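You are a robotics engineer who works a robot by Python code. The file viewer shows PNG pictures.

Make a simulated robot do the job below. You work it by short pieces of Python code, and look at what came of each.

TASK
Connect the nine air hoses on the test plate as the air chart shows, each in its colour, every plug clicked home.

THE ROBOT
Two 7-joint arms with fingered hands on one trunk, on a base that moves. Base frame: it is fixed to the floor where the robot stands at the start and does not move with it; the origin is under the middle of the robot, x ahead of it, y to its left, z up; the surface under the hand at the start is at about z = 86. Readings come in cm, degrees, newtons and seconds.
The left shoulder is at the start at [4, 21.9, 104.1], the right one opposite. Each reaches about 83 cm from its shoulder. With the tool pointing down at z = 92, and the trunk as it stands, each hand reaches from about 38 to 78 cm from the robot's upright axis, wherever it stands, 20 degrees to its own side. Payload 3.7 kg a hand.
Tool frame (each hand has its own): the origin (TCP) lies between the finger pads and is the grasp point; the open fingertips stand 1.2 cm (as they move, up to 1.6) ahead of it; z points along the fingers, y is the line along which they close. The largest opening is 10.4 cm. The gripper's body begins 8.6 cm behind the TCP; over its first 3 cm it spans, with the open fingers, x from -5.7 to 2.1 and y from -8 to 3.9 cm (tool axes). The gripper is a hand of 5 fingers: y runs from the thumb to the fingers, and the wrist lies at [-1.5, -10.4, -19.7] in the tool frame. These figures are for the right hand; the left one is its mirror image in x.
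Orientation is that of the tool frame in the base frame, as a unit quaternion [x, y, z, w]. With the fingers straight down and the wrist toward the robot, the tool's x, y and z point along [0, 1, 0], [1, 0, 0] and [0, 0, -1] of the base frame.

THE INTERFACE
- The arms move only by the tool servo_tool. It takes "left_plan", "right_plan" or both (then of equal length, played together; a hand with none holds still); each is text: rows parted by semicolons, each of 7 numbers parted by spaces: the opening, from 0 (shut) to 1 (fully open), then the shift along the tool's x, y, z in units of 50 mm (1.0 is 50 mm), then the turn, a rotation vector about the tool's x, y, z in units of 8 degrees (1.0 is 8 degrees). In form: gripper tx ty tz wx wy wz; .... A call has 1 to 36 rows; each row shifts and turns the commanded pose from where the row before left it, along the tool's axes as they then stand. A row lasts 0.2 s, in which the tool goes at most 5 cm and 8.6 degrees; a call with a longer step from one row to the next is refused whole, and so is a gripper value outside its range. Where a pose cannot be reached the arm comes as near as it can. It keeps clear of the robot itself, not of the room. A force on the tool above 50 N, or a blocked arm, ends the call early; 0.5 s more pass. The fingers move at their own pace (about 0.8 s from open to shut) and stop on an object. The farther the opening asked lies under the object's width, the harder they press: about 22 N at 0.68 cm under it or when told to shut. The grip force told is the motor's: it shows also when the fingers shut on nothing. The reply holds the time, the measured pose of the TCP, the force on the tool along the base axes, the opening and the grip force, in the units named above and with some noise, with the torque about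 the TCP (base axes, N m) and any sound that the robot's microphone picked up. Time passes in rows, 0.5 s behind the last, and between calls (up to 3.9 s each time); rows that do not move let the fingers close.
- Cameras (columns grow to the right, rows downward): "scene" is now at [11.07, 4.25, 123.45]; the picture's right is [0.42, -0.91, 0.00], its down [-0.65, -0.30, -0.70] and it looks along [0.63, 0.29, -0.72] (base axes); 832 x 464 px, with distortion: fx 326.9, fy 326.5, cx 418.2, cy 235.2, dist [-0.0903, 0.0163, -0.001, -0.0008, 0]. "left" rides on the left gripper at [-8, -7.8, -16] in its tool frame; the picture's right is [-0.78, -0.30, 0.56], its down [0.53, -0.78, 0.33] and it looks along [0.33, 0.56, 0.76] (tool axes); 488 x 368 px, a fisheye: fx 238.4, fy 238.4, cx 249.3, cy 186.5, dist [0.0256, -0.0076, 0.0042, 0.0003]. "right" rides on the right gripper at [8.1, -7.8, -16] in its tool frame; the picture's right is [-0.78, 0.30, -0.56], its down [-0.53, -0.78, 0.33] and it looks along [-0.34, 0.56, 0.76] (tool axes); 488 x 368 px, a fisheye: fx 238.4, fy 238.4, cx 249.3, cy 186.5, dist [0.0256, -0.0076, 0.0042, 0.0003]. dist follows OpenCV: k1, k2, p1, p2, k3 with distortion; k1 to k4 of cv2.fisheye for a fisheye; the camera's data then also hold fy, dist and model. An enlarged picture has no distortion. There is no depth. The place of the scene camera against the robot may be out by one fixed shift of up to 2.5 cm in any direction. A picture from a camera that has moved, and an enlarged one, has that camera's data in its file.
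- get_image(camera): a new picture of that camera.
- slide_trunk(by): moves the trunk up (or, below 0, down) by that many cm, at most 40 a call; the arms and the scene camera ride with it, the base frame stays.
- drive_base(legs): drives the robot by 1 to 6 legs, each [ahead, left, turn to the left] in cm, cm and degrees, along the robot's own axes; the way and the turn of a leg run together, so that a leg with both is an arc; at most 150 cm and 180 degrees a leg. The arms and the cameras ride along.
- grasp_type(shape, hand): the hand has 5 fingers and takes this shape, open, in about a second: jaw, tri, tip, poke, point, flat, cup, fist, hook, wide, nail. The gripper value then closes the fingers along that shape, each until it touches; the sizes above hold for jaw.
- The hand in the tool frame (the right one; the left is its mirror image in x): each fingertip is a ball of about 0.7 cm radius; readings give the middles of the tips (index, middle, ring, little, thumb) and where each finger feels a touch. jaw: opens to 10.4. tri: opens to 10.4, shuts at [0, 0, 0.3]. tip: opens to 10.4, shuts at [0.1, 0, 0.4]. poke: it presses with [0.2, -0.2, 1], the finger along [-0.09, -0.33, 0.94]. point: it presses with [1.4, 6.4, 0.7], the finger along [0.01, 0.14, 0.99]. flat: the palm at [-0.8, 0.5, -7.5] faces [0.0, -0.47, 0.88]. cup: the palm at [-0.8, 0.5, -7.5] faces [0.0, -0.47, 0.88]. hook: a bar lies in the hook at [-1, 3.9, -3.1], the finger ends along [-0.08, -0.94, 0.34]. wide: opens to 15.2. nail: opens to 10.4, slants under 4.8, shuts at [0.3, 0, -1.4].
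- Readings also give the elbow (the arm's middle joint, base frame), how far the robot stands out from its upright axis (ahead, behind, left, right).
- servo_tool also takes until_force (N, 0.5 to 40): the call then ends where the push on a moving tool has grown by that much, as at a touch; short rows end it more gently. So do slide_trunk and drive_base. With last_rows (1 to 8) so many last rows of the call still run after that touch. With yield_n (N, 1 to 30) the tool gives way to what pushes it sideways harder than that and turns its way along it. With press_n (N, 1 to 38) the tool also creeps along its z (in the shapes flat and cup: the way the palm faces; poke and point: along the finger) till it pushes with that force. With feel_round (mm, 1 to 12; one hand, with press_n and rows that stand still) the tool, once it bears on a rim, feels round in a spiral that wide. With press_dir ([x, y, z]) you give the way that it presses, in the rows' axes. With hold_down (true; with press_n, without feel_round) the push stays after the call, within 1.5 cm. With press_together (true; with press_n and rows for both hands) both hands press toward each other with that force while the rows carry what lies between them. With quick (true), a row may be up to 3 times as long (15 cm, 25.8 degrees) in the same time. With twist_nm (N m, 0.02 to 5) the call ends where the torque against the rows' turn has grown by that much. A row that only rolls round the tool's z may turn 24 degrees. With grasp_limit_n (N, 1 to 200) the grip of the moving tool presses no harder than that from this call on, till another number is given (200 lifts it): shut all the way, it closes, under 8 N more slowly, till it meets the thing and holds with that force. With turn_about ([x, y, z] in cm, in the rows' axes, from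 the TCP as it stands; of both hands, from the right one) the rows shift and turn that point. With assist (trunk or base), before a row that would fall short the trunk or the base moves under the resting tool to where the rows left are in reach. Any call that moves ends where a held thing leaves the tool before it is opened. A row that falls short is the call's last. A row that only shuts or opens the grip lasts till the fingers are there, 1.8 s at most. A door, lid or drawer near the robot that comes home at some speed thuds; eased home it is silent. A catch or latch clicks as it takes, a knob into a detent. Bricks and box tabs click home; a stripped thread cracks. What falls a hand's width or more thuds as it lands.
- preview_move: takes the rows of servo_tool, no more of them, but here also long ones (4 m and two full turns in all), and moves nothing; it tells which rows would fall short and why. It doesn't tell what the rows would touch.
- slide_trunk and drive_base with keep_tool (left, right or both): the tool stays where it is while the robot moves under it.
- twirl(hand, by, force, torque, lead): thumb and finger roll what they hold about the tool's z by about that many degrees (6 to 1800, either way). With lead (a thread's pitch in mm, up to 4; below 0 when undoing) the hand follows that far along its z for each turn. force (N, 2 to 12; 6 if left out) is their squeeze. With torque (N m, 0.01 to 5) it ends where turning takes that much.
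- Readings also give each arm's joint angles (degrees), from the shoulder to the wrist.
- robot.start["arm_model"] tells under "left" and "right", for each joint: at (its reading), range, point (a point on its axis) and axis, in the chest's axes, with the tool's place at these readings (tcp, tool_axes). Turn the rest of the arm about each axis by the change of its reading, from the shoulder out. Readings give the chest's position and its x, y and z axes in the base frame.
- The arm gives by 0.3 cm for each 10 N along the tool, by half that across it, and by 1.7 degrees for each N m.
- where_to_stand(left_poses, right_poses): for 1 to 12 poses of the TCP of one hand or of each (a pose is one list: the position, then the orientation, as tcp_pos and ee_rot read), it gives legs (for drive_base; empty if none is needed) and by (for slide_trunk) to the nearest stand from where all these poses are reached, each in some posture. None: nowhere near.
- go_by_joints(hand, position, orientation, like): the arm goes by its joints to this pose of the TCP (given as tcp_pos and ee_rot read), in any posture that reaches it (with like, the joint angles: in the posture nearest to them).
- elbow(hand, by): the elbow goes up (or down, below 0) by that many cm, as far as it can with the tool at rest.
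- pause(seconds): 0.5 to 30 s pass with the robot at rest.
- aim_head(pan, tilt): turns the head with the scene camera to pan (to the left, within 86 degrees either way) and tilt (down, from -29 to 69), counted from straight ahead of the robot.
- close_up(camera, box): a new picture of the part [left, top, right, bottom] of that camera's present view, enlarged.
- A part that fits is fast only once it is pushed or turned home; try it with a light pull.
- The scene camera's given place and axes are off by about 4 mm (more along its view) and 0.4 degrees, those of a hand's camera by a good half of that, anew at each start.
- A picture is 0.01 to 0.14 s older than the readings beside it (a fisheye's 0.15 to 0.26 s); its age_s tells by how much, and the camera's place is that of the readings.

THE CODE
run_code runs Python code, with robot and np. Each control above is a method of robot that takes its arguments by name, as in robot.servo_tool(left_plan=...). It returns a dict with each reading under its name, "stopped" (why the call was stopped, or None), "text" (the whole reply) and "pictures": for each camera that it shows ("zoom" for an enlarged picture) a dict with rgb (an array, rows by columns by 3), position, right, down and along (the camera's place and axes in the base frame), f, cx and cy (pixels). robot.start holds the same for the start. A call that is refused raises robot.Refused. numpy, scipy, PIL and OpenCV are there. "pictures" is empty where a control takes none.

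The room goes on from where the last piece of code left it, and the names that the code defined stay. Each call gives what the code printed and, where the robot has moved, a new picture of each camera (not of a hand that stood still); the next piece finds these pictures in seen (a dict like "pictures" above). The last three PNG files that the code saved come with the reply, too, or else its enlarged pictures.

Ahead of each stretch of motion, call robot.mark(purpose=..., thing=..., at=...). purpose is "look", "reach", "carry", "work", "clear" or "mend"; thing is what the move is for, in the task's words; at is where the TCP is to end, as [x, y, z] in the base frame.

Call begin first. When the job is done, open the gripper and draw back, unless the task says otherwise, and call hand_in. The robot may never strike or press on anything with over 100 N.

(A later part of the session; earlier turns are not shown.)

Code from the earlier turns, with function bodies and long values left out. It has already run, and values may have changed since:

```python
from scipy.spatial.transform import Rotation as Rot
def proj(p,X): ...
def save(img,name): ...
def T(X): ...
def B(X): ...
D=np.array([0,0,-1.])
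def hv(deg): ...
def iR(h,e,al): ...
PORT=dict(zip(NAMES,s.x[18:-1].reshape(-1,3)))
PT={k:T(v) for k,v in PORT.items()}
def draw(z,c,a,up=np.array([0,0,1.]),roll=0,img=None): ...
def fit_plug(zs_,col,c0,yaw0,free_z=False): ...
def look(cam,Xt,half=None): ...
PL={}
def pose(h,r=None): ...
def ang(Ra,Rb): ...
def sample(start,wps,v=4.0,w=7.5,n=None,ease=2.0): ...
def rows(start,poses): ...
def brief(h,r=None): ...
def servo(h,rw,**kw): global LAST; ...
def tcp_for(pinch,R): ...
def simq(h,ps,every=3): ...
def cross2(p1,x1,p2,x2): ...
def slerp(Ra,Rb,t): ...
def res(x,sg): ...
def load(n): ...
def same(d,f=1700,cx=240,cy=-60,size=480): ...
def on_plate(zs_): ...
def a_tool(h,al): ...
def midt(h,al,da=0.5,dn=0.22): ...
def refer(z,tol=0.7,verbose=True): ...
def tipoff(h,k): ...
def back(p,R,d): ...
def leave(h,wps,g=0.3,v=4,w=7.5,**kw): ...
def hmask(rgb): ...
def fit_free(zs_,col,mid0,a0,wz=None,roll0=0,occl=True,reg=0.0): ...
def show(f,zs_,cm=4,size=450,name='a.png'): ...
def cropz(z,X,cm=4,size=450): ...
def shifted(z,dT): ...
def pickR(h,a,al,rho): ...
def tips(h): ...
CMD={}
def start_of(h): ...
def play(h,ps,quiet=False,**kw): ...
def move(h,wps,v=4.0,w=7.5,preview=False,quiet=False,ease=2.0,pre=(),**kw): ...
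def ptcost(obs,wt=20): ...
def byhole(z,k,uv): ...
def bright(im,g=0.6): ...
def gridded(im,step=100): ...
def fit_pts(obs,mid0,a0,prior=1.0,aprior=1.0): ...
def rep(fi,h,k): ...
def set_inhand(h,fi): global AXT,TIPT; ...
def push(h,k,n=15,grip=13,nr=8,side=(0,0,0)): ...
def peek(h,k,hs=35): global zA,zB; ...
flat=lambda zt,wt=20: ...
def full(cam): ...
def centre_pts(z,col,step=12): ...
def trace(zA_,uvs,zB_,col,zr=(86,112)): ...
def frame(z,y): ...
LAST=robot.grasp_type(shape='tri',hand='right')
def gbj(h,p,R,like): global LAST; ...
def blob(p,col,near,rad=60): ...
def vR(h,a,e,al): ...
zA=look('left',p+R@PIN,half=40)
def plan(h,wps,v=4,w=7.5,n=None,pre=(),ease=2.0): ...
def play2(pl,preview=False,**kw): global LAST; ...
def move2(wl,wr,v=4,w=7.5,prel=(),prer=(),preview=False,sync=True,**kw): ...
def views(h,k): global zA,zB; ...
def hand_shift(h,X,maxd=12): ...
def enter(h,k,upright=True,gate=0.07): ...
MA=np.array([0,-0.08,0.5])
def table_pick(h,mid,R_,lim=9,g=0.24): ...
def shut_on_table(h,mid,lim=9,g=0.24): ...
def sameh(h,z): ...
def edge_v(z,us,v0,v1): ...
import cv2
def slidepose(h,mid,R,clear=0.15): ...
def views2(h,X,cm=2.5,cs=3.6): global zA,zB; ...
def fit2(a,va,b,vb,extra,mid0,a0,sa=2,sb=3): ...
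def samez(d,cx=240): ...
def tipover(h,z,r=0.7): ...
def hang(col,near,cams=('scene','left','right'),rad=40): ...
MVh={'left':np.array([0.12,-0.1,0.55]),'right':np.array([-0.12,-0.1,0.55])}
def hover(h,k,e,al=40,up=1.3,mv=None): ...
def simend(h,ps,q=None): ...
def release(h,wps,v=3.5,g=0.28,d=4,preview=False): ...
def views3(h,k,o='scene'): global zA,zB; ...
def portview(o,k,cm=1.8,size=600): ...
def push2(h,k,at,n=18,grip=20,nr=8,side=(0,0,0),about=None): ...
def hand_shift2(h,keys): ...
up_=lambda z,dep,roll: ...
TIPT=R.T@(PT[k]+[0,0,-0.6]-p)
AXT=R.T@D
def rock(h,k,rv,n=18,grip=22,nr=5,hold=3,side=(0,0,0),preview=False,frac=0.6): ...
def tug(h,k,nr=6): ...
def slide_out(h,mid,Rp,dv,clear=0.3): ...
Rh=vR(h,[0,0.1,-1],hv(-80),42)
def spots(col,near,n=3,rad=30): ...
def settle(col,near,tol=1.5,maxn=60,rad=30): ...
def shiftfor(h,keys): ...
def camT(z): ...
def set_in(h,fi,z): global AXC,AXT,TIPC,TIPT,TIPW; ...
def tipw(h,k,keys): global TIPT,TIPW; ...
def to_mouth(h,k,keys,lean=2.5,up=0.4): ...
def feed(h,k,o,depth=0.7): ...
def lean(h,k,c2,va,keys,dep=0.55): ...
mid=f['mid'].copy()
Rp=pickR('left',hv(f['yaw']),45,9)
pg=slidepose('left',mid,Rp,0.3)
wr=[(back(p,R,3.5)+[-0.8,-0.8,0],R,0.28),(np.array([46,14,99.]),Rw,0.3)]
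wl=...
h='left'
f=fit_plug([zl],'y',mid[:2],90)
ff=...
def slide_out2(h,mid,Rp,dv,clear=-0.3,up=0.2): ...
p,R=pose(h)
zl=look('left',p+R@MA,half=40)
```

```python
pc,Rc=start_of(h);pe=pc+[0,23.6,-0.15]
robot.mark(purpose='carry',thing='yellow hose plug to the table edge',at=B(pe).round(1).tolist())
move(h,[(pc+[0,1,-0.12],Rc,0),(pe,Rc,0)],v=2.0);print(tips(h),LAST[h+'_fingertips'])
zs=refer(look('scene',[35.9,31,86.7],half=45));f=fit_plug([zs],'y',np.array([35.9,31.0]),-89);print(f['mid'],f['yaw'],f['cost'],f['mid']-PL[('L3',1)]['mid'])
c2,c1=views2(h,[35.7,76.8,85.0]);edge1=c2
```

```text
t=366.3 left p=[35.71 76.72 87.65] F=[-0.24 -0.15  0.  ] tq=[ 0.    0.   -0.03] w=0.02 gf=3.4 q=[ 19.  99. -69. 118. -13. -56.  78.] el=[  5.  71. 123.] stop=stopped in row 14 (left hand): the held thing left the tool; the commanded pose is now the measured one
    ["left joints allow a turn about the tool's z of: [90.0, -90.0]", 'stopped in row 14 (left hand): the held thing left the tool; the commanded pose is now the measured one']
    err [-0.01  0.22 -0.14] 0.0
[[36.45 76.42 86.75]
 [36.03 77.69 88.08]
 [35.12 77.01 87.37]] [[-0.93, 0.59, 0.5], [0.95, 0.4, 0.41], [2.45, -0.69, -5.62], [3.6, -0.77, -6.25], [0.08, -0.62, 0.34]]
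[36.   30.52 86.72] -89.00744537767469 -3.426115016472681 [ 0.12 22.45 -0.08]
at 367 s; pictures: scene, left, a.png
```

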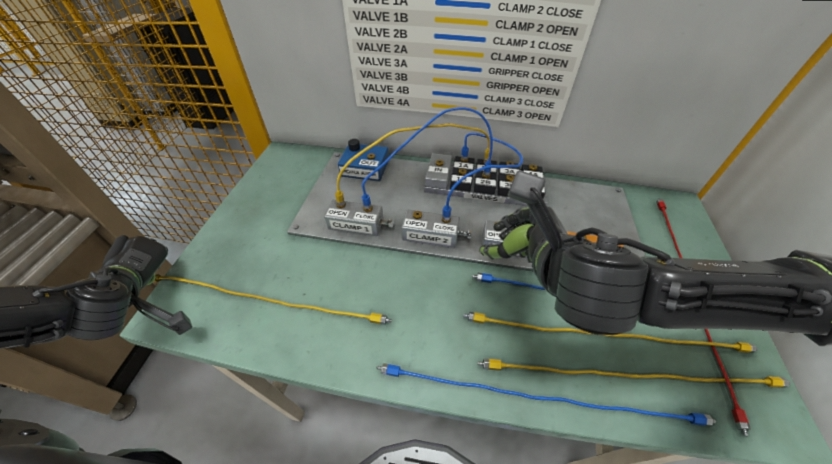

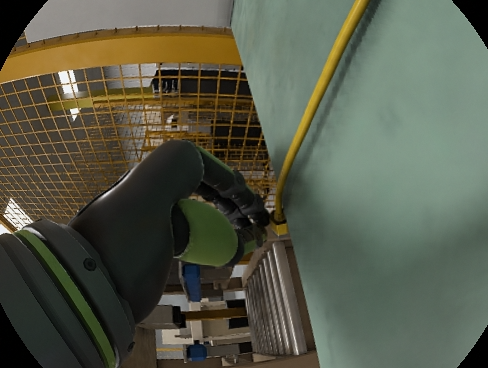

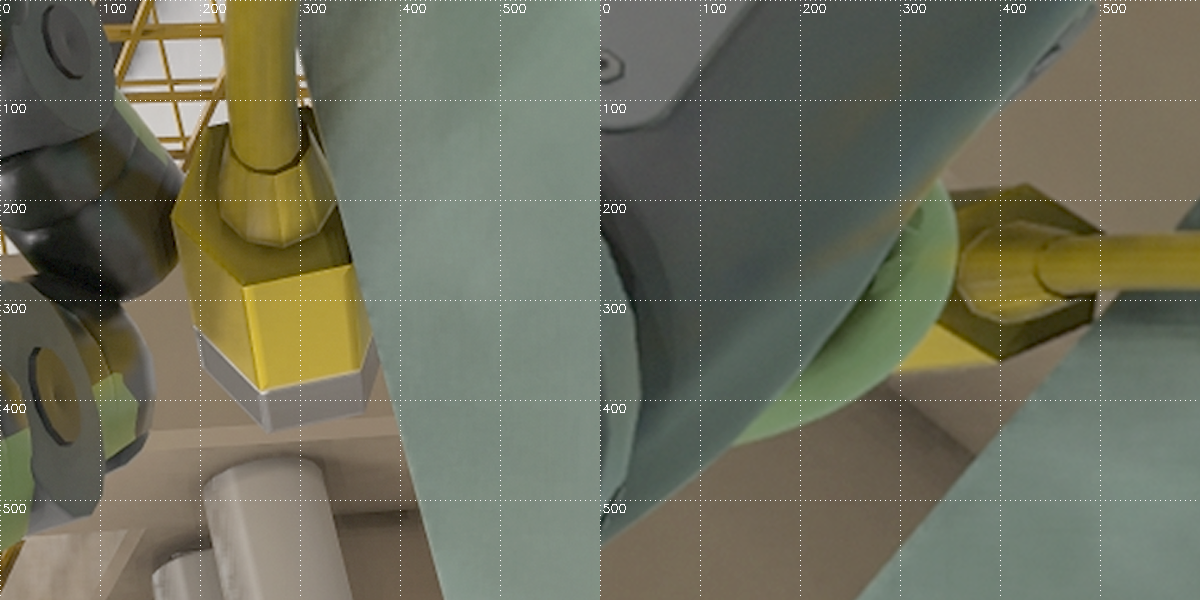

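```python
va1=[(310,106),(207,126),(172,213),(245,287),(350,265)];ex1=[(edge1,-.78,-3,(263,391),2),(edge1,0,-3,(270,432),2),(edge1,-.78,-2,(194,325),2),(edge1,0,-2,(202,368),2),(edge1,-.78,-4,(362,373),2),(edge1,0,-4,(363,413),2)]
fi=fit2(edge1,va1,None,[],ex1,[35.7,76.3,85.1],[0,1,-.35]);print(fi['mid']);rep(fi,h,'1A')
f2=fit2(edge1,va1,c1,[(340,325),(402,362),(492,322),(502,232),(429,183)],ex1,[35.7,76.3,85.1],[0,1,-.35]);print(f2['mid']);rep(f2,h,'1A')
m_=(fi['mid']+f2['mid'])/2;a=fi['at'];Rg=pickR(h,a,42,3);pg=m_-Rg@np.array([0.1,0.05,0.55])
p,R=pose(h);w0=[((p+pg)/2+[0,0.5,0.2],slerp(R,Rg,0.8),0.3),(pg,Rg,0.3)]
ph=np.array([45,37,129.5])
wl=w0+[(pg+[0,0.3,3],Rg,0),(np.array([39,66,96.5]),slerp(Rg,Rh,0.45),0),(np.array([46,45.5,106.5]),slerp(Rg,Rh,0.95),0),(ph,Rh,0)]
ps=move(h,wl,v=3,w=6,preview=True);simq(h,ps)
```

```text
[35.53 76.04 85.36]
cost 4.0 axis [-0.02  0.95 -0.33] | tool mid [-2.05 -0.54  1.12] axis [ 0.45 -0.06  0.89] | tip-port [-40.46  57.71  -7.08]
[35.79 76.55 85.16]
cost 46.0 axis [-0.04  0.95 -0.32] | tool mid [-1.86 -0.31  1.64] axis [ 0.46 -0.09  0.88] | tip-port [-40.26  58.22  -7.25]
28 rows: ['every row is in reach', 'left fingertips at the last pose, as now bent (base frame): [[36.8, 45.1, 129.7], [36.2, 46.4, 128.6], [33.3, 50.7, 132.8], [32.7, 51.8, 132.5], [35.6, 45.5, 129.3]]']
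0 True [ 19. 100. -68. 118. -12. -53.  78.] [  5.  71. 123.]
3 True [ 19. 102. -64. 113.   5. -36.  73.] [  5.  71. 125.]
6 True [ 15. 114. -54. 116.  28. -22.  67.] [  4.  69. 131.]
9 True [  3. 123. -41. 119.  51. -10.  67.] [  6.  67. 136.]
12 True [ -6. 131. -30. 122.  63.  -3.  74.] [  9.  64. 139.]
15 True [-11. 134. -18. 124.  71.  -1.  81.] [ 12.  63. 140.]
18 True [-12. 143. -12. 126.  78.   8.  92.] [ 13.  59. 143.]
21 False [ -3. 146.  -5. 126.  10.   9. 171.] [  9.  58. 146.]
22 False [ -0. 146.  -4. 125.  12.  11. 171.] [  8.  58. 146.]
23 False [  2. 146.  -3. 124.  14.  14. 171.] [  7.  58. 146.]
24 False [  4. 146.  -2. 122.  15.  18. 171.] [  6.  58. 146.]
25 False [  6. 146.  -2. 120.  16.  21. 171.] [  5.  58. 146.]
26 False [  8. 146.  -2. 118.  17.  24. 171.] [  4.  58. 146.]
27 False [  8. 146.  -1. 117.  17.  24. 171.] [  4.  58. 146.]
at 367 s; pictures: scene
```

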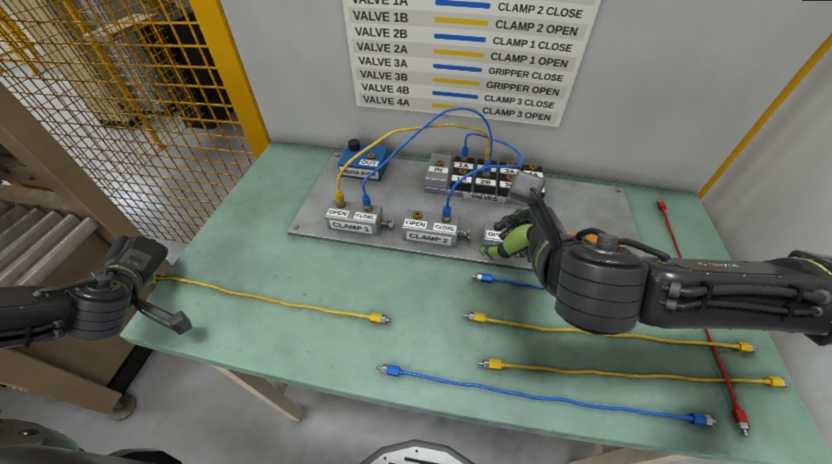

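```python
robot.mark(purpose='reach',thing='yellow hose plug',at=B(pg).round(1).tolist())
LAST=robot.elbow(hand='left',by=-21);CMD.pop(h,None);brief(h)
m_=np.array([35.64,76.2,85.28]);Rg=pickR(h,a,42,3);pg=m_-Rg@np.array([0.1,0.05,0.55]);p,R=pose(h)
move(h,[((p+pg)/2+[0,0.5,0.2],slerp(R,Rg,0.8),0.3),(pg,Rg,0.3)],v=1.2,w=6,until_force=3,ease=1,pre=(0.3,0.3),grasp_limit_n=13);print(tips(h))
p,R=pose(h);print(R.T@(m_-p));zl=look(h,m_,half=40);sz=samez(zl);save(tipover(h,sz),'a.png');print(proj(sz,B(m_)))
```

```text
t=369.7 left p=[35.71 76.68 87.66] F=[0.55 0.19 0.2 ] tq=[-0.05  0.01 -0.02] w=0.02 gf=3.0 q=[ 114.  109. -146.  118.   -8.  -51.   49.] el=[ -3.  70. 114.] stop=None
    ['left hand out of reach, approached as far as the arm can: row 1']
t=372.5 left p=[35.77 75.98 85.7 ] F=[0.79 0.34 1.  ] tq=[ 0.05 -0.04 -0.04] w=3.01 gf=0.2 q=[  94.  104. -126.  113.   18.  -39.   45.] el=[ -1.  71. 118.] stop=None
    ['left_touch: [[-1.68, 3.18, -1.3], -, -, -, -]', "left joints allow a turn about the tool's z of: [20.0, -130.0]"]
    err [-0.19 -0.14  0.01] 0.47
[[38.05 75.43 85.06]
 [37.93 77.05 85.88]
 [33.39 76.08 85.29]]
[-0.01 -0.14  0.47]
[297.39 254.07]
at 373 s; pictures: scene, left, a.png
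```

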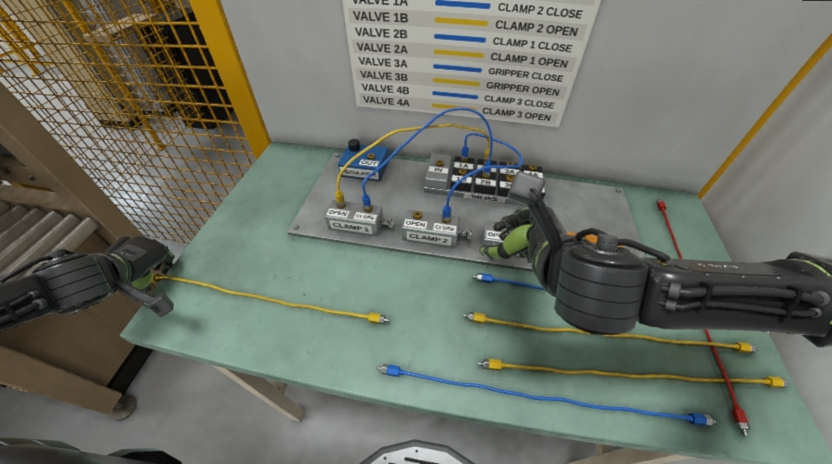

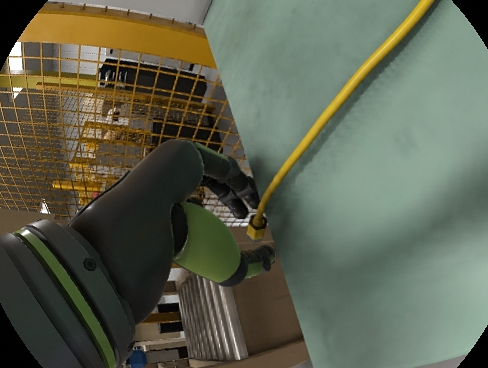

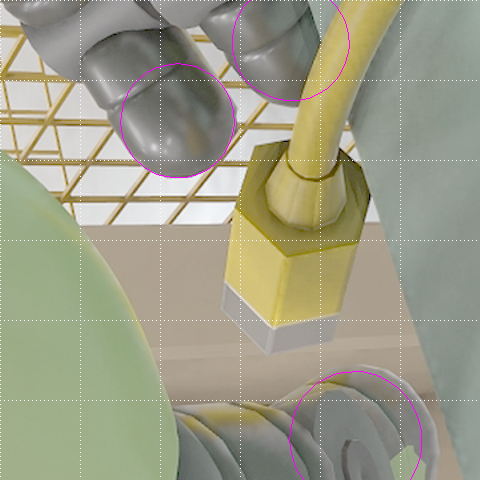

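```python
pc,Rc=start_of(h);q=pc+Rc@np.array([0.08,0.0,-0.05])
play(h,[(q,Rc,0.25),(q,Rc,0)],grasp_limit_n=13);print(LAST['left_fingertips'])
p,R=pose(h);zl=look('left',p+R@MA,half=40);save(tipover(h,samez(zl)),'a.png')
for w1,w2 in [((39,66,96.5),(46,45.5,106.5)),((40,68,98),(45,50,112)),((38,69,100),(41,52,116))]:
    wl=[(p+[0,0.3,3],R,0),(np.array(w1,float),slerp(R,Rh,0.45),0),(np.array(w2,float),slerp(R,Rh,0.95),0),(ph,Rh,0)]
    ps=move(h,wl,v=3,w=6,preview=True,ease=4);print(w1,w2,simend(h,ps))
```

```text
t=373.6 left p=[35.72 76.   85.72] F=[-0.43 -0.11  1.2 ] tq=[ 0.01  0.01 -0.04] w=1.83 gf=12.9 q=[  94.  104. -126.  113.   18.  -39.   45.] el=[ -1.  70. 118.] stop=None
    ['left_touch: [[-0.57, 1.09, 0.2], [0.53, 1.15, 0.71], -, -, [-0.1, -0.33, 0.08]]', "left joints allow a turn about the tool's z of: [20.0, -130.0]"]
    err [-0.15 -0.11  0.07] 0.47
[[-0.78, 1.44, 0.33], [0.93, 1.49, 0.3], [2.4, -0.67, -6.26], [3.57, -0.67, -6.79], [-0.08, -0.93, 0.09]]
27 rows: ['every row is in reach', 'left fingertips at the last pose, as now bent (base frame): [[37.7, 45.6, 129.7], [37.3, 46.9, 128.7], [33.2, 50.8, 133.1], [32.8, 52.0, 132.8], [35.3, 45.4, 129.4]]']
(39, 66, 96.5) (46, 45.5, 106.5) (True, array([124.,  65., -79., 113., 100., -76.,  77.]), 18, array([ 18.,  68., 128.]))
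26 rows: ['every row is in reach', 'left fingertips at the last pose, as now bent (base frame): [[37.7, 45.6, 129.7], [37.3, 46.9, 128.7], [33.3, 50.8, 133.1], [32.8, 52.0, 132.8], [35.3, 45.4, 129.4]]']
(40, 68, 98) (45, 50, 112) (True, array([122.,  65., -76., 113.,  99., -77.,  77.]), 22, array([ 18.,  68., 128.]))
25 rows: ['every row is in reach', 'left fingertips at the last pose, as now bent (base frame): [[37.7, 45.7, 129.7], [37.3, 47.0, 128.7], [33.2, 50.9, 133.1], [32.7, 52.0, 132.8], [35.3, 45.4, 129.4]]']
(38, 69, 100) (41, 52, 116) (True, array([117.,  64., -70., 113.,  97., -79.,  77.]), 22, array([ 19.,  68., 127.]))
at 374 s; pictures: scene, left, a.png
```

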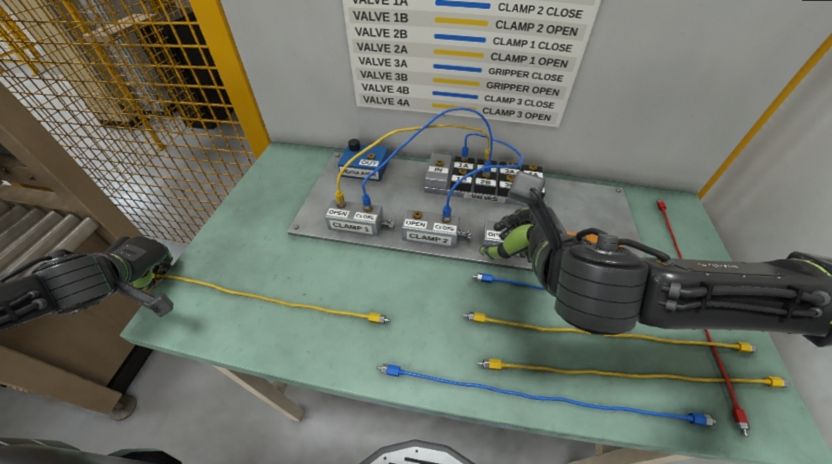

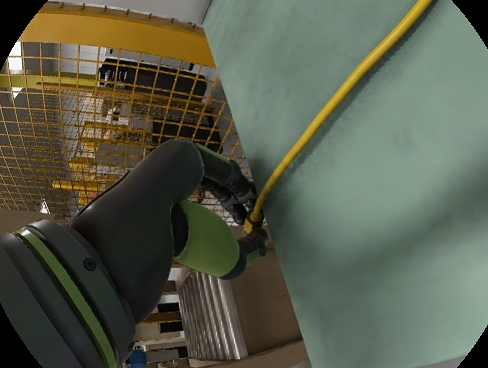

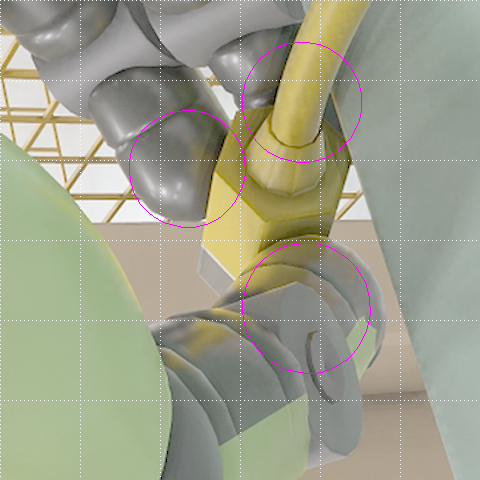

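```python
robot.mark(purpose='carry',thing='yellow hose',at=B(ph).round(1).tolist())
pc,Rc=start_of(h);move(h,[(pc+[0,0.35,0.6],Rc,0),(pc+[0,0.3,3],Rc,0)],v=1.0);print(LAST['left_fingertips'])
p,R=pose(h);zl=look('left',p+R@MA,half=40);save(tipover(h,samez(zl)),'a.png')
```

```text
t=375.1 left p=[35.64 76.3  88.72] F=[-0.75 -0.14 -0.7 ] tq=[-0.02 -0.02  0.  ] w=1.49 gf=12.7 q=[  92.  107. -118.  115.   26.  -41.   36.] el=[ -2.  71. 118.] stop=None
    ['left_touch: [[-0.68, 0.86, 0.18], [0.63, 1.1, 0.79], -, -, [-0.05, -0.54, 0.22]]', "left joints allow a turn about the tool's z of: [200.0, -130.0]"]
    err [-0.07 -0.11  0.07] 0.47
[[-0.78, 1.32, 0.34], [0.93, 1.39, 0.37], [2.46, -0.37, -6.54], [3.66, -0.54, -7.03], [-0.13, -1.04, 0.14]]
at 375 s; pictures: scene, left, a.png
```

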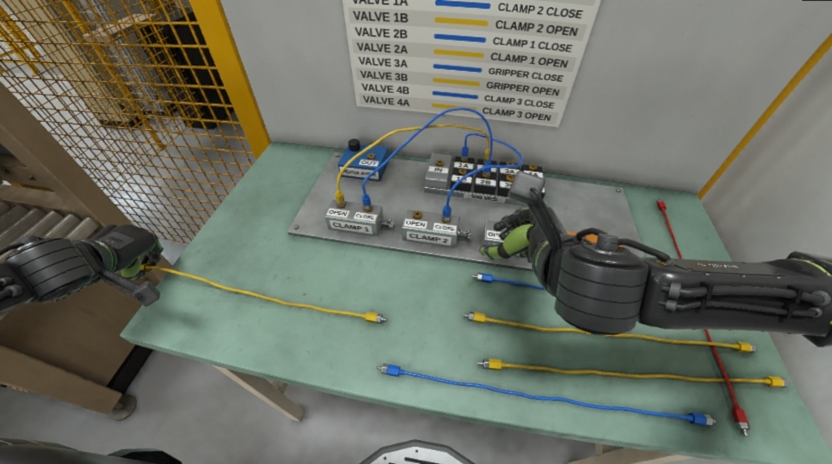

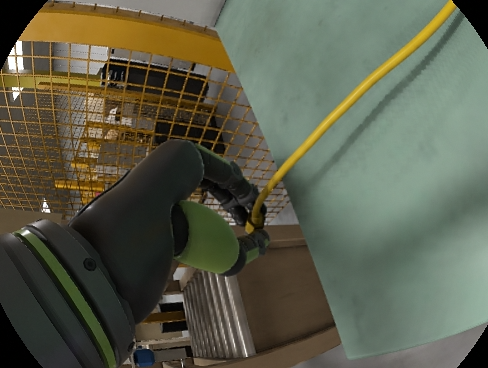

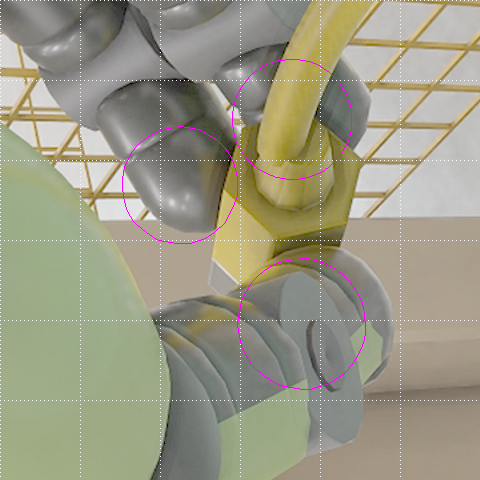

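```python
p,R=start_of(h);ph=np.array([46,37,129.5])
wl=[(np.array([38,69,100.]),slerp(R,Rh,0.45),0),(np.array([43,50,113.]),slerp(R,Rh,0.95),0),(np.array([46.5,37.5,121.]),Rh,0)]
ps=plan(h,wl,3,6,ease=2);ps+=sample(ps[-1],[(ph,Rh,0)],1.0,6,ease=2);print(simend(h,ps),len(ps),robot.preview_move(left_plan='; '.join(rows(start_of(h),ps)[:36]))['text'].split('\n')[0])
play(h,ps);print(LAST['left_fingertips'])
settle('y',[46,31.5,93.5],maxn=30)
```

```text
(True, array([118.,  63., -73., 111.,  97., -78.,  76.]), 21, array([ 19.,  67., 128.])) 31 every row is in reach
t=381.6 left p=[ 45.99  36.99 129.39] F=[ 0.26  0.25 -0.1 ] tq=[ 0.01 -0.02  0.01] w=1.48 gf=13.0 q=[119.  64. -74. 111.  98. -77.  76.] el=[ 19.  67. 128.] stop=None
    ['left_touch: [[-0.73, 0.92, 0.18], [0.6, 1.15, 0.82], -, -, [-0.21, -0.34, 0.12]]', "left joints allow a turn about the tool's z of: [160.0, -130.0]"]
    err [0.01 0.01 0.11] 0.39
[[-0.95, 1.4, 0.34], [0.93, 1.39, 0.37], [2.46, -0.37, -6.54], [3.66, -0.54, -7.03], [-0.13, -1.04, 0.14]]
16 [(384, 234), (379, 238), (379, 249), (383, 249), (383, 245), (383, 245)] [383. 245.]
at 386 s; pictures: scene, left
```

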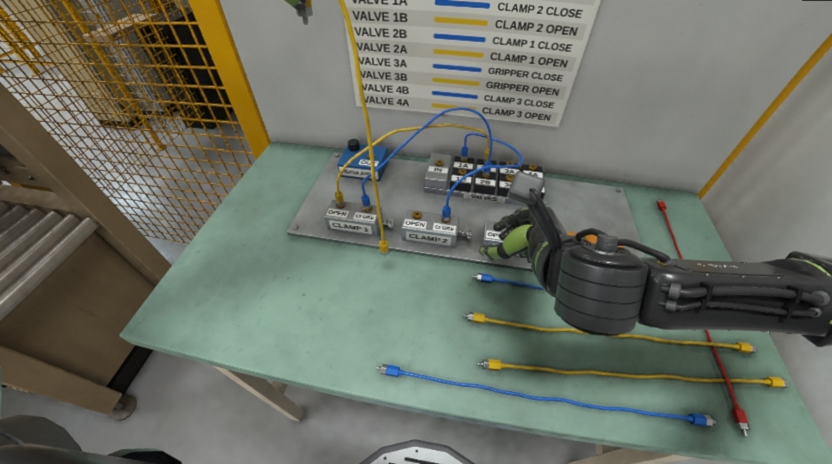

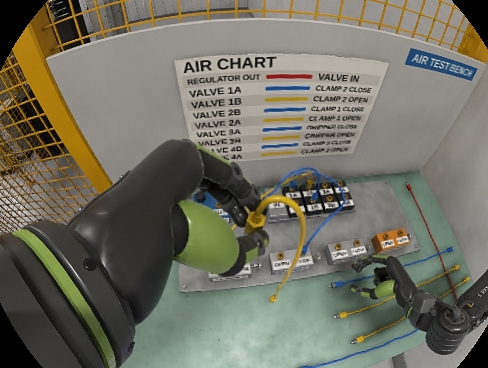

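```python
f,Z=hang('y',[46,31.5,93.5],('scene','right','left'),rad=15);m_=f['mid'].copy()
def reach_hang(h,m_,e_,al=40,mv=None,bias=(0,0,0),via=()):
    e=hv(e_);Rg=iR(h,e,al);mv=MVh[h] if mv is None else mv
    pg=m_-Rg@mv+np.array(bias,float)
    robot.mark(purpose='reach',thing='free plug of the hose',at=B(pg).round(1).tolist())
    move(h,list(via)+[(pg-e*4+[0,0,0.6],Rg,0.3),(pg,Rg,0.3)],v=2.5,ease=3)
    p,R=pose(h);print(R.T@(m_-p));zl=look(h,m_,half=40);sz=samez(zl);save(tipover(h,sz),'b.png');print(proj(sz,B(m_)),proj(sz,B(p+R@mv)));return e
if f['cost']<-6 and f['at'][2]<-0.98:
    h='right';e=reach_hang(h,m_,60,bias=(0.2,0.15,-0.1))
```

```text
[array([383., 245.]), array([100., 278.])]
rough [45.7  31.56 94.27]
mid [45.8  31.7  93.36] axis [ 0.04  0.01 -1.  ] cost -11.82116713802866
t=388.9 right p=[45.69 31.45 93.84] F=[-0.41 -0.01  0.2 ] tq=[-0.   -0.01 -0.01] w=3.14 gf=0.1 q=[ 70.   4. -94. 110.  16. -95. 147.] el=[ 36.  -4. 108.] stop=None
    ['left_touch: [[-0.64, 0.83, 0.16], [0.58, 1.13, 0.77], -, -, [-0.1, -0.42, 0.22]]', "right joints allow a turn about the tool's z of: [60.0, -360.0]"]
    err [ 0.2   0.21 -0.09] 0.4
[-0.1  -0.03  0.54]
[190.56 255.94] [195.49 255.11]
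at 389 s; pictures: scene, right, a.png, b.png
```

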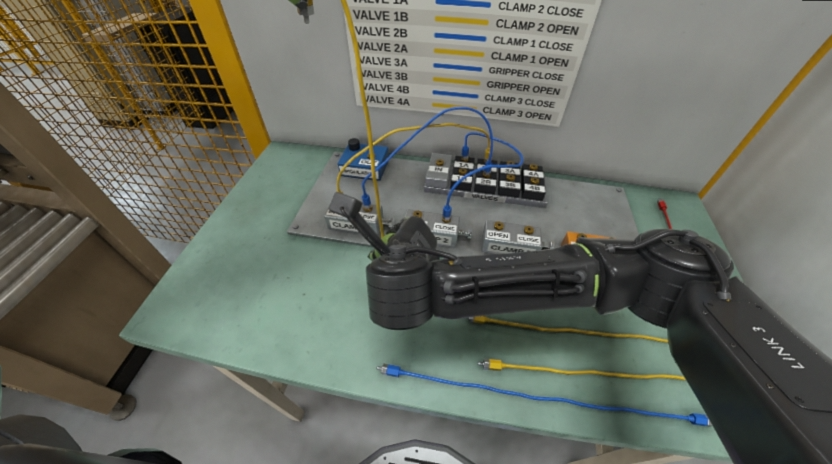

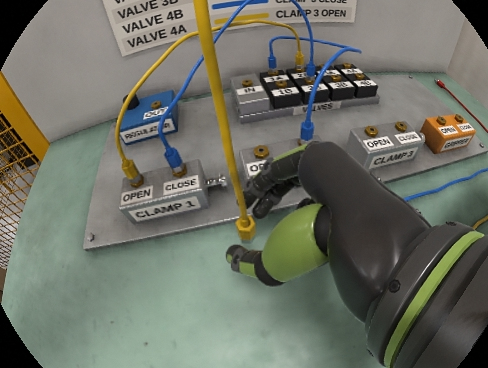

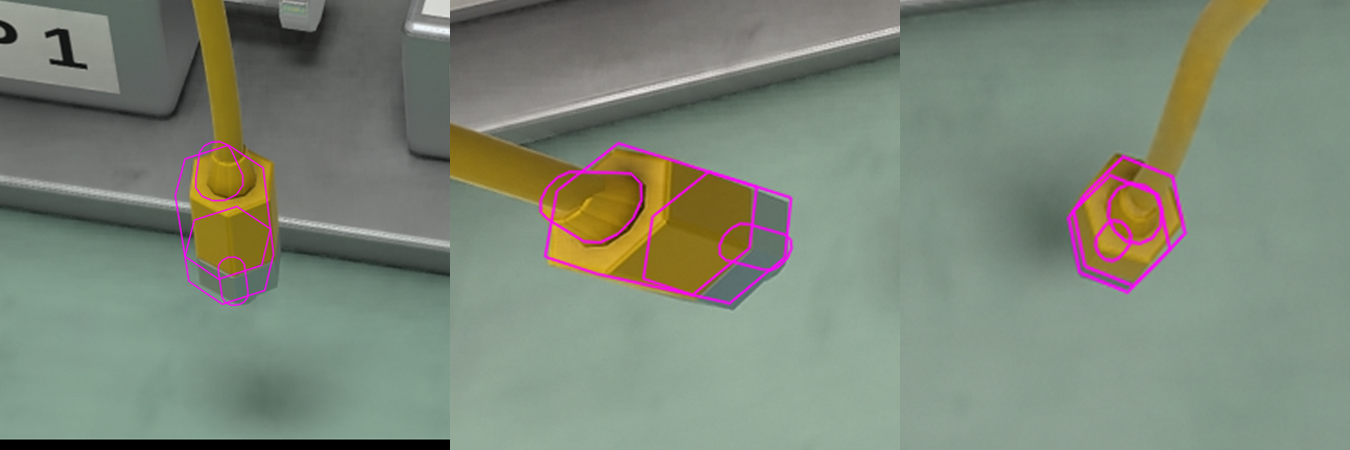

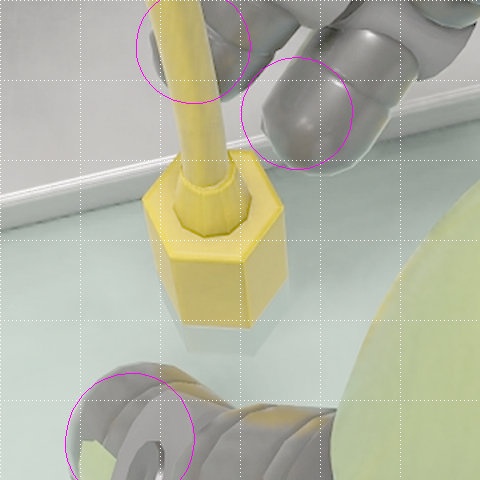

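```python
pc,Rc=start_of(h);q=pc-e*0.17+[0,0,0.03]
play(h,[(q,Rc,0.25),(q,Rc,0)],grasp_limit_n=13);print(LAST['right_fingertips'])
p,R=pose(h);zl=look(h,p+R@MA,half=40);save(tipover(h,samez(zl)),'a.png')
mvR=np.array([-0.15,0.05,0.65]);pR,RR=hover('right','1B',18,37,up=1.5,mv=mvR)
pl_,Rl_=start_of('left');pL=np.array([51,41,101.]);RL=iR('left',hv(-60),42)
wr=[(np.array([51,29,99.5]),slerp(R,RR,0.15),0),(np.array([62,25,99.5]),slerp(R,RR,0.7),0),(pR+[-2.5,0.5,1.2],RR,0),(pR,RR,0)]
wl=[(np.array([46.5,42,113.]),slerp(Rl_,RL,0.3),0),(pL,RL,0)]
a_,b_=move2(wl,wr,v=2.8,w=6,preview=True);simq('left',a_);simq('right',b_);print([round(float(np.linalg.norm(x[0]-y[0]))) for x,y in zip(a_,b_)])
def gap(a_,b_):
    out=[]
    for (p,R,_),(q,Q,_) in zip(a_,b_):
        A=p+np.array([[0,0,0],[1,-2,-9],[1.5,-10.4,-19.7],[-8,-7.8,-16]])@R.T;Bq=q+np.array([[0,0,0],[-1,-2,-9],[-1.5,-10.4,-19.7],[8,-7.8,-16]])@Q.T
        out.append(int(np.linalg.norm(A[:,None]-Bq[None],axis=2).min()))
    return out
print(gap(a_,b_))
```

```text
t=390.4 right p=[45.59 31.43 93.96] F=[ 0.38  0.33 -0.2 ] tq=[-0.02 -0.01  0.03] w=0.83 gf=13.2 q=[ 70.   4. -94. 110.  16. -96. 147.] el=[ 36.  -4. 108.] stop=None
    ['left_touch: [[-0.58, 0.9, 0.24], [0.64, 1.09, 0.82], -, -, [-0.14, -0.46, 0.16]]', 'right_touch: [[0.6, 0.51, 0.13], [-0.72, 0.45, 0.46], -, -, [-0.1, -0.89, 0.18]]', "right joints allow a turn about the tool's z of: [60.0, -360.0]"]
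    err [ 0.22  0.08 -0.18] 0.4
[[0.88, 0.93, 0.45], [-0.82, 0.93, 0.36], [-2.54, -0.71, -5.55], [-3.57, -0.77, -6.2], [0.01, -1.4, 0.28]]
14 rows ['every row is in reach']
0 True [119.  64. -74. 112.  97. -77.  76.] [ 19.  68. 127.]
3 True [112.  74. -77. 120.  93. -69.  76.] [ 15.  70. 124.]
6 True [104.  81. -82. 127.  83. -58.  78.] [ 12.  71. 121.]
9 True [ 95.  82. -89. 131.  62. -50.  95.] [ 12.  71. 120.]
12 True [ 86.  76. -94. 129.  39. -48. 116.] [ 15.  70. 118.]
13 True [ 85.  75. -94. 128.  37. -48. 118.] [ 16.  70. 118.]
0 True [ 70.   4. -94. 109.  17. -96. 147.] [ 36.  -4. 108.]
3 True [ 75.   6. -87. 107.  24. -98. 143.] [ 37.  -5. 111.]
6 True [ 76.   3. -84.  91.  25. -99. 144.] [ 37.  -3. 112.]
9 True [ 77.  -2. -83.  71.  25. -98. 145.] [ 37.  -0. 113.]
12 True [ 77.  -8. -83.  48.  24. -89. 143.] [ 37.   3. 113.]
13 True [ 77.  -9. -83.  45.  24. -87. 142.] [ 37.   4. 113.]
[35, 32, 29, 26, 25, 25, 25, 25, 25, 26, 28, 28, 29, 29]
[20, 17, 14, 12, 11, 11, 12, 14, 15, 16, 16, 17, 18, 18]
at 391 s; pictures: scene, right, a.png
```

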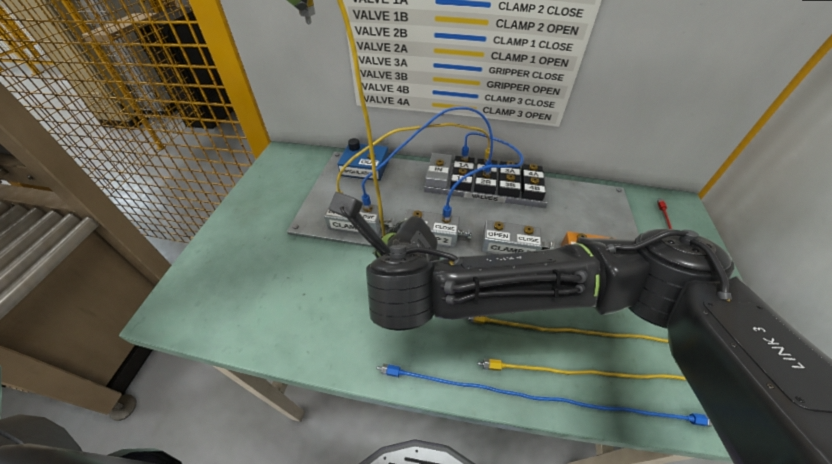

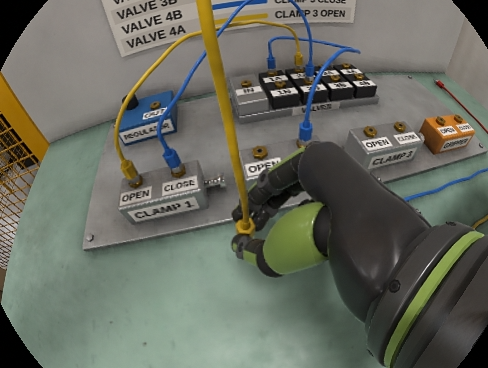

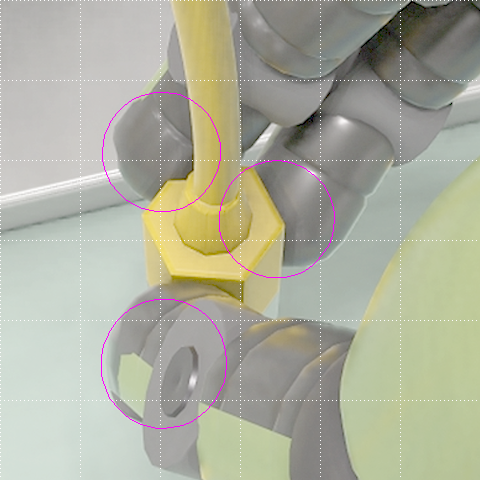

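```python
wr=[(np.array([51,29,101.]),slerp(R,RR,0.15),0),(np.array([61,25,103]),slerp(R,RR,0.7),0),(pR+[-2.5,0.5,2.0],RR,0),(pR,RR,0)]
wl=[(np.array([46.5,44,117.]),slerp(Rl_,RL,0.3),0),(pL,RL,0)]
a_,b_=move2(wl,wr,v=2.5,w=6,preview=True);print(gap(a_,b_),[round(float(np.linalg.norm(x[0]-y[0]))) for x,y in zip(a_,b_)])
robot.mark(purpose='carry',thing='yellow hose to VALVE 1B',at=B(pR).round(1).tolist())
move2(wl,wr,v=2.5,w=6);print(LAST['left_fingertips'],LAST['right_fingertips'])
h='right';k='1B';MIDT=mvR;c2,c1=views3(h,k,'left')
```

```text
16 rows ['every row is in reach']
[20, 17, 15, 13, 13, 13, 13, 14, 16, 18, 18, 18, 18, 18, 18, 18] [35, 33, 30, 27, 26, 25, 25, 25, 25, 26, 27, 28, 28, 29, 29, 29]
t=394.4 left p=[ 51.04  41.01 100.95] F=[-0.41  0.91 -1.3 ] tq=[-0.01  0.   -0.01] w=1.3 gf=12.8 q=[ 82.  75. -92. 128.  37. -48. 118.] el=[ 16.  70. 119.] stop=None
    ['left_touch: [[-0.53, 0.91, 0.22], [0.53, 0.99, 0.83], -, -, [-0.25, -0.51, 0.21]]', 'right_touch: [[0.63, 0.48, 0.2], [-0.75, 0.62, 0.42], -, -, [-0.17, -0.75, 0.21]]', "left joints allow a turn about the tool's z of: [360.0, -100.0]", "right joints allow a turn about the tool's z of: [20.0, -200.0]"]
    err [-0.04 -0.01  0.05] 0.35
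t=394.4 right p=[70.68 20.61 96.42] F=[-0.31 -0.03 -0.4 ] tq=[-0.   -0.01 -0.01] w=0.68 gf=13.0 q=[ 79.  -9. -88.  47.  29. -86. 145.] el=[ 37.   3. 114.] stop=None
    ['left_touch: [[-0.53, 0.91, 0.22], [0.53, 0.99, 0.83], -, -, [-0.25, -0.51, 0.21]]', 'right_touch: [[0.63, 0.48, 0.2], [-0.75, 0.62, 0.42], -, -, [-0.17, -0.75, 0.21]]', "left joints allow a turn about the tool's z of: [360.0, -100.0]", "right joints allow a turn about the tool's z of: [20.0, -200.0]"]
    err [ 0.18 -0.15 -0.32] 0.4
[[-0.78, 1.32, 0.32], [0.79, 1.4, 0.25], [2.46, -0.37, -6.54], [3.66, -0.54, -7.03], [-0.03, -0.97, 0.14]] [[0.95, 0.8, 0.35], [-0.82, 0.93, 0.36], [-2.49, -0.35, -6.63], [-3.72, -0.42, -7.04], [-0.01, -1.29, 0.3]]
refer ['1B'] shift [ 0.01  0.07 -0.04] rest 0.0
at 394 s; pictures: scene, right, left, a.png
```

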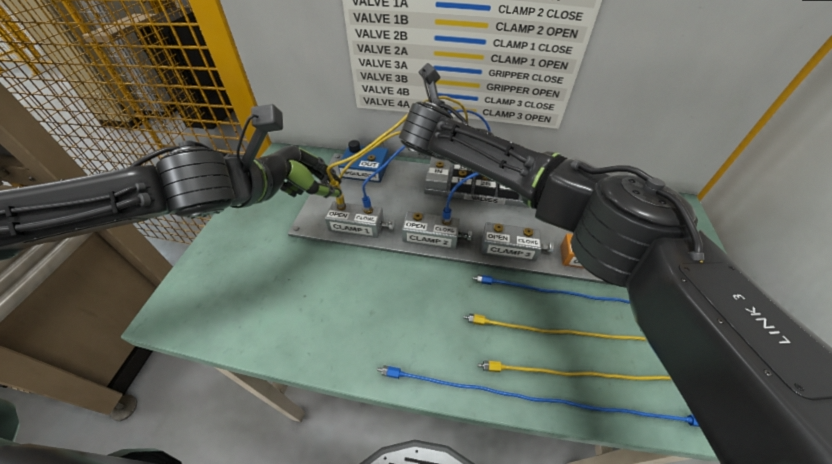

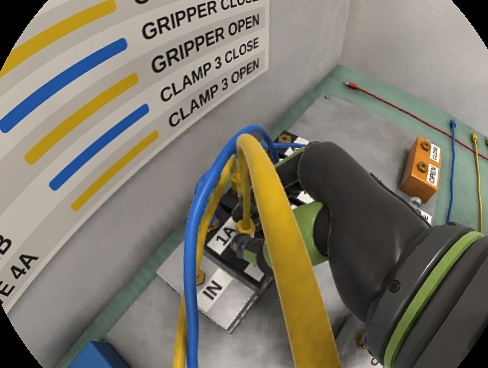

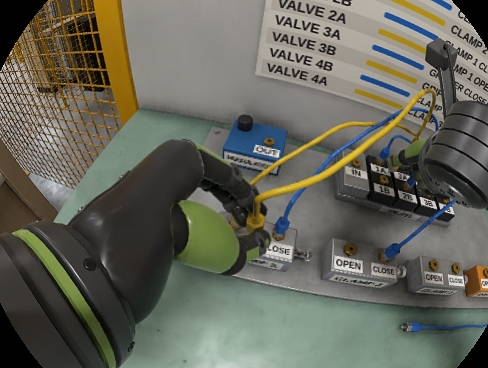

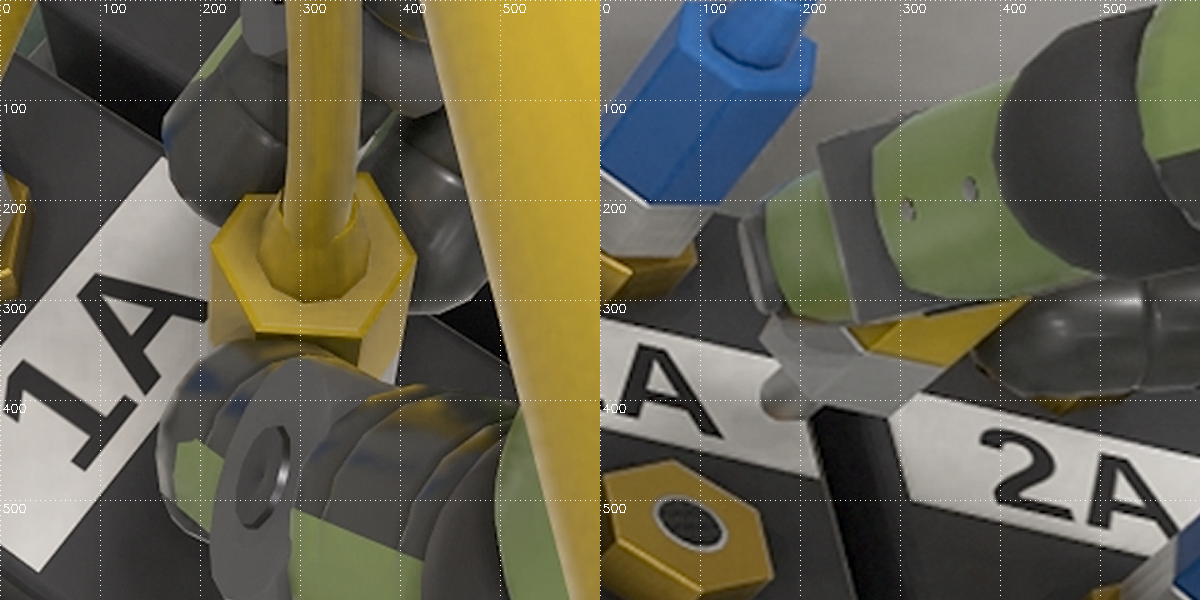

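```python
p,R=pose(h);m0=p+R@MIDT;keys=['IN'];sh=shiftfor(h,keys);c2s=shifted(c2,sh)
va=[(369,173),None,(212,249),(256,333),(361,336),(417,258)]
ex=[(c2s,None,-2,(210,342),2),(c2s,None,-4,(359,366),2),(c2s,-.78,-5,(399,352),3),(c1,0.78,None,(183,397),2)]
best=None
for j in range(6):
    ex2=ex+[(c1,0,-j,(158,340),3),(c1,0,-j-1,(207,402),3),(c1,0,-j-2,(287,417),3)]
    f_=fit2(c2s,va,None,[],ex2,m0,D)
    if best is None or f_['cost']<best['cost']: best=f_
fi=best;rep(fi,h,k);save(np.hstack([draw(z,fi['c'],fi['a'],fi['up'],fi['roll']) for z in (c2s,c1)]),'a.png')
```

```text
{'IN': array([ 0.35, -0.01,  0.13])}
cost 30.3 axis [ 0.08 -0.01 -1.  ] | tool mid [-0.15  0.29  1.13] axis [-0.55  0.04  0.84] | tip-port [ 0.36 -0.01  1.45]
at 394 s; pictures: a.png
```

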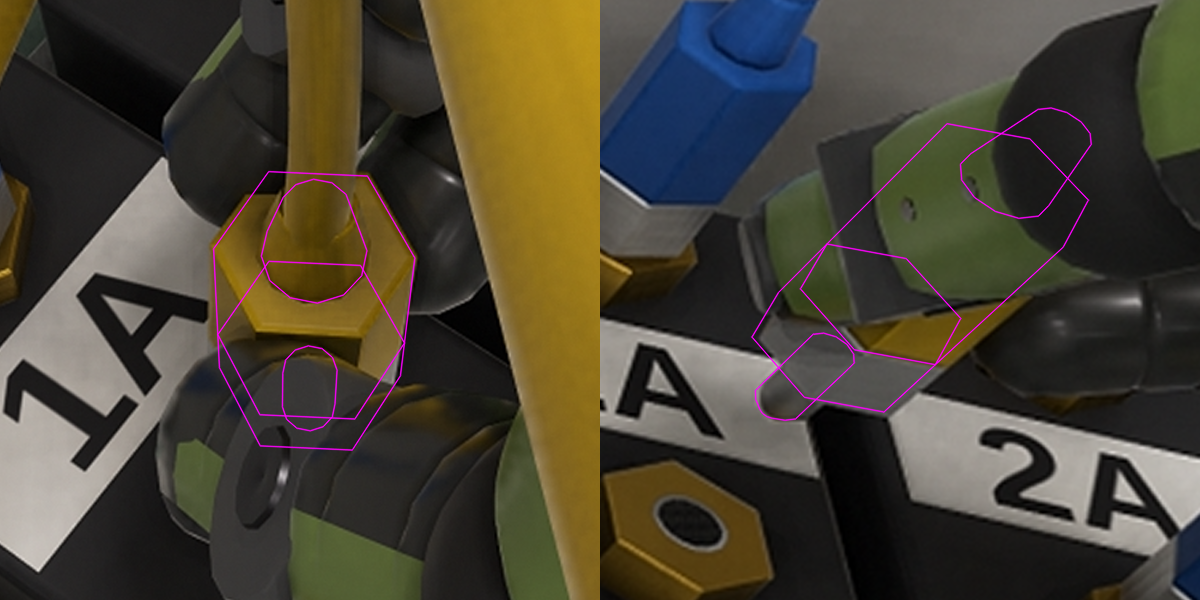

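```python
ims=[]
for kk,dz in (('IN',0),('1A',0),('C2C',0)):
    z=look(h,PT[kk],half=30);cz=cropz(z,PORT[kk],2,500);im=gridded(bright(cz['rgb'],.6))
    for d,c in (([.5,0,0],(255,0,0)),([0,.5,0],(0,255,0))):
        cv2.arrowedLine(im,(250,250),tuple(proj(cz,B(PT[kk]+d)).astype(int)),c,1)
    ims.append(im)
save(np.hstack(ims),'a.png');print(T(zA['position']),p+R@np.array([8.1,-7.8,-16]))
```

```text
[ 65.03  27.22 114.35] [ 65.2   26.96 114.09]
at 394 s; pictures: a.png
```

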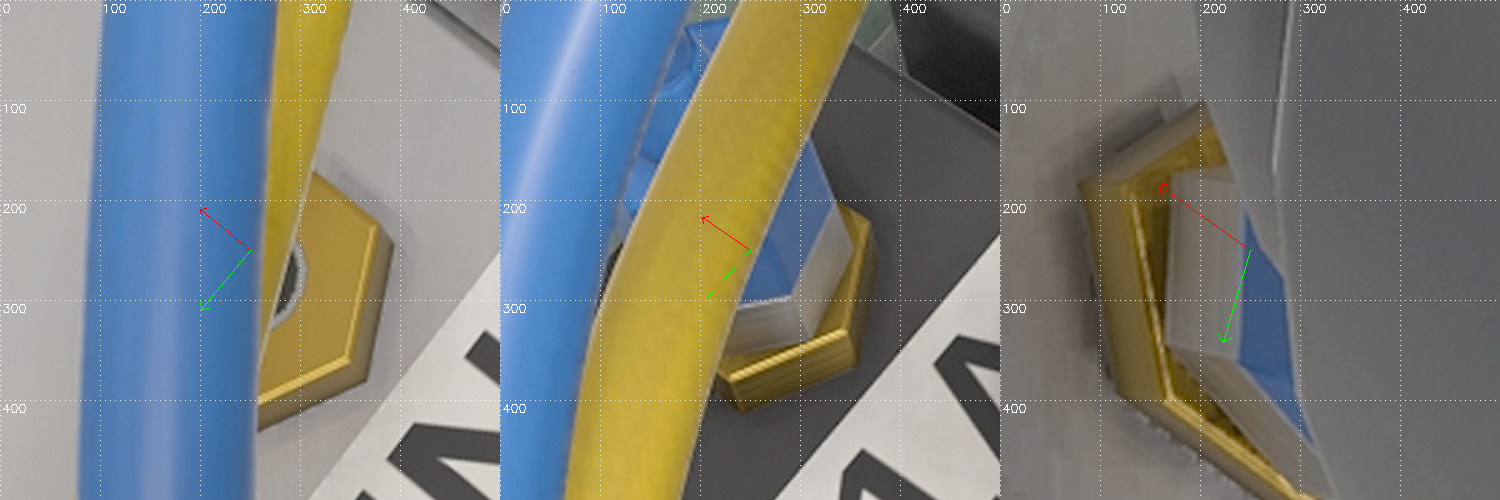

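```python
sh=np.array([0.19,-0.14,0]);c2s=shifted(c2,sh)
def fitj(a,va,ex,extraj,m0):
    best=None
    for j in range(6):
        f_=fit2(a,va,None,[],ex+[(z,s_,-j-i,uv,sg) for z,s_,i,uv,sg in extraj],m0,D)
        if best is None or f_['cost']<best['cost']: best=f_
    return best
ex=[(c2s,None,-2,(210,342),2),(c2s,None,-4,(359,366),2),(c2s,-.78,-5,(399,352),3),(c1,0.78,None,(183,397),2)]
fi=fitj(c2s,va,ex,[(c1,0,0,(158,340),3),(c1,0,1,(207,402),3),(c1,0,2,(287,417),3)],m0);rep(fi,h,k);set_in(h,fi,c2s)
def to_mouth0(h,k,lean=1.5,up=0.4):
    p,R=pose(h);pc,Rc=start_of(h);y=R[:,1]*[1,1,0];y/=np.linalg.norm(y)
    want=D+np.tan(np.radians(lean))*y;want/=np.linalg.norm(want)
    dR=Rot.from_rotvec(np.cross(R@AXT,want)).as_matrix();R2=dR@Rc
    q=PT[k]+[0,0,up]-dR@R@TIPT+(pc-p)
    robot.mark(purpose='work',thing='plug into port '+k,at=B(q+[0,0,-1.4]).round(1).tolist())
    move(h,[(q,R2,0)],v=0.6,w=3,ease=1);print(tipoff(h,k))
to_mouth0(h,k);c2,c1=views3(h,k,'left')
```

```text
cost 7.9 axis [ 0.08  0.04 -1.  ] | tool mid [-0.23  0.17  0.86] axis [-0.53 -0.01  0.85] | tip-port [0.12 0.15 1.62]
t=395.4 right p=[71.02 20.46 95.01] F=[-0.05  0.22  0.7 ] tq=[-0.02 -0.01 -0.02] w=0.68 gf=13.2 q=[ 79. -14. -88.  35.  31. -84. 138.] el=[ 36.   6. 114.] stop=None
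    ['left_touch: [[-0.7, 0.94, 0.3], [0.49, 0.99, 0.83], -, -, [-0.16, -0.41, 0.25]]', 'right_touch: [[0.57, 0.52, 0.21], [-0.78, 0.58, 0.42], -, -, [-0.17, -0.83, 0.2]]', "right joints allow a turn about the tool's z of: [10.0, -180.0]"]
    err [-0.04  0.06 -0.1 ] 0.63
[ 0.22 -0.22  0.18]
refer ['1B'] shift [ 0.    0.05 -0.04] rest 0.0
at 395 s; pictures: scene, right, a.png
```

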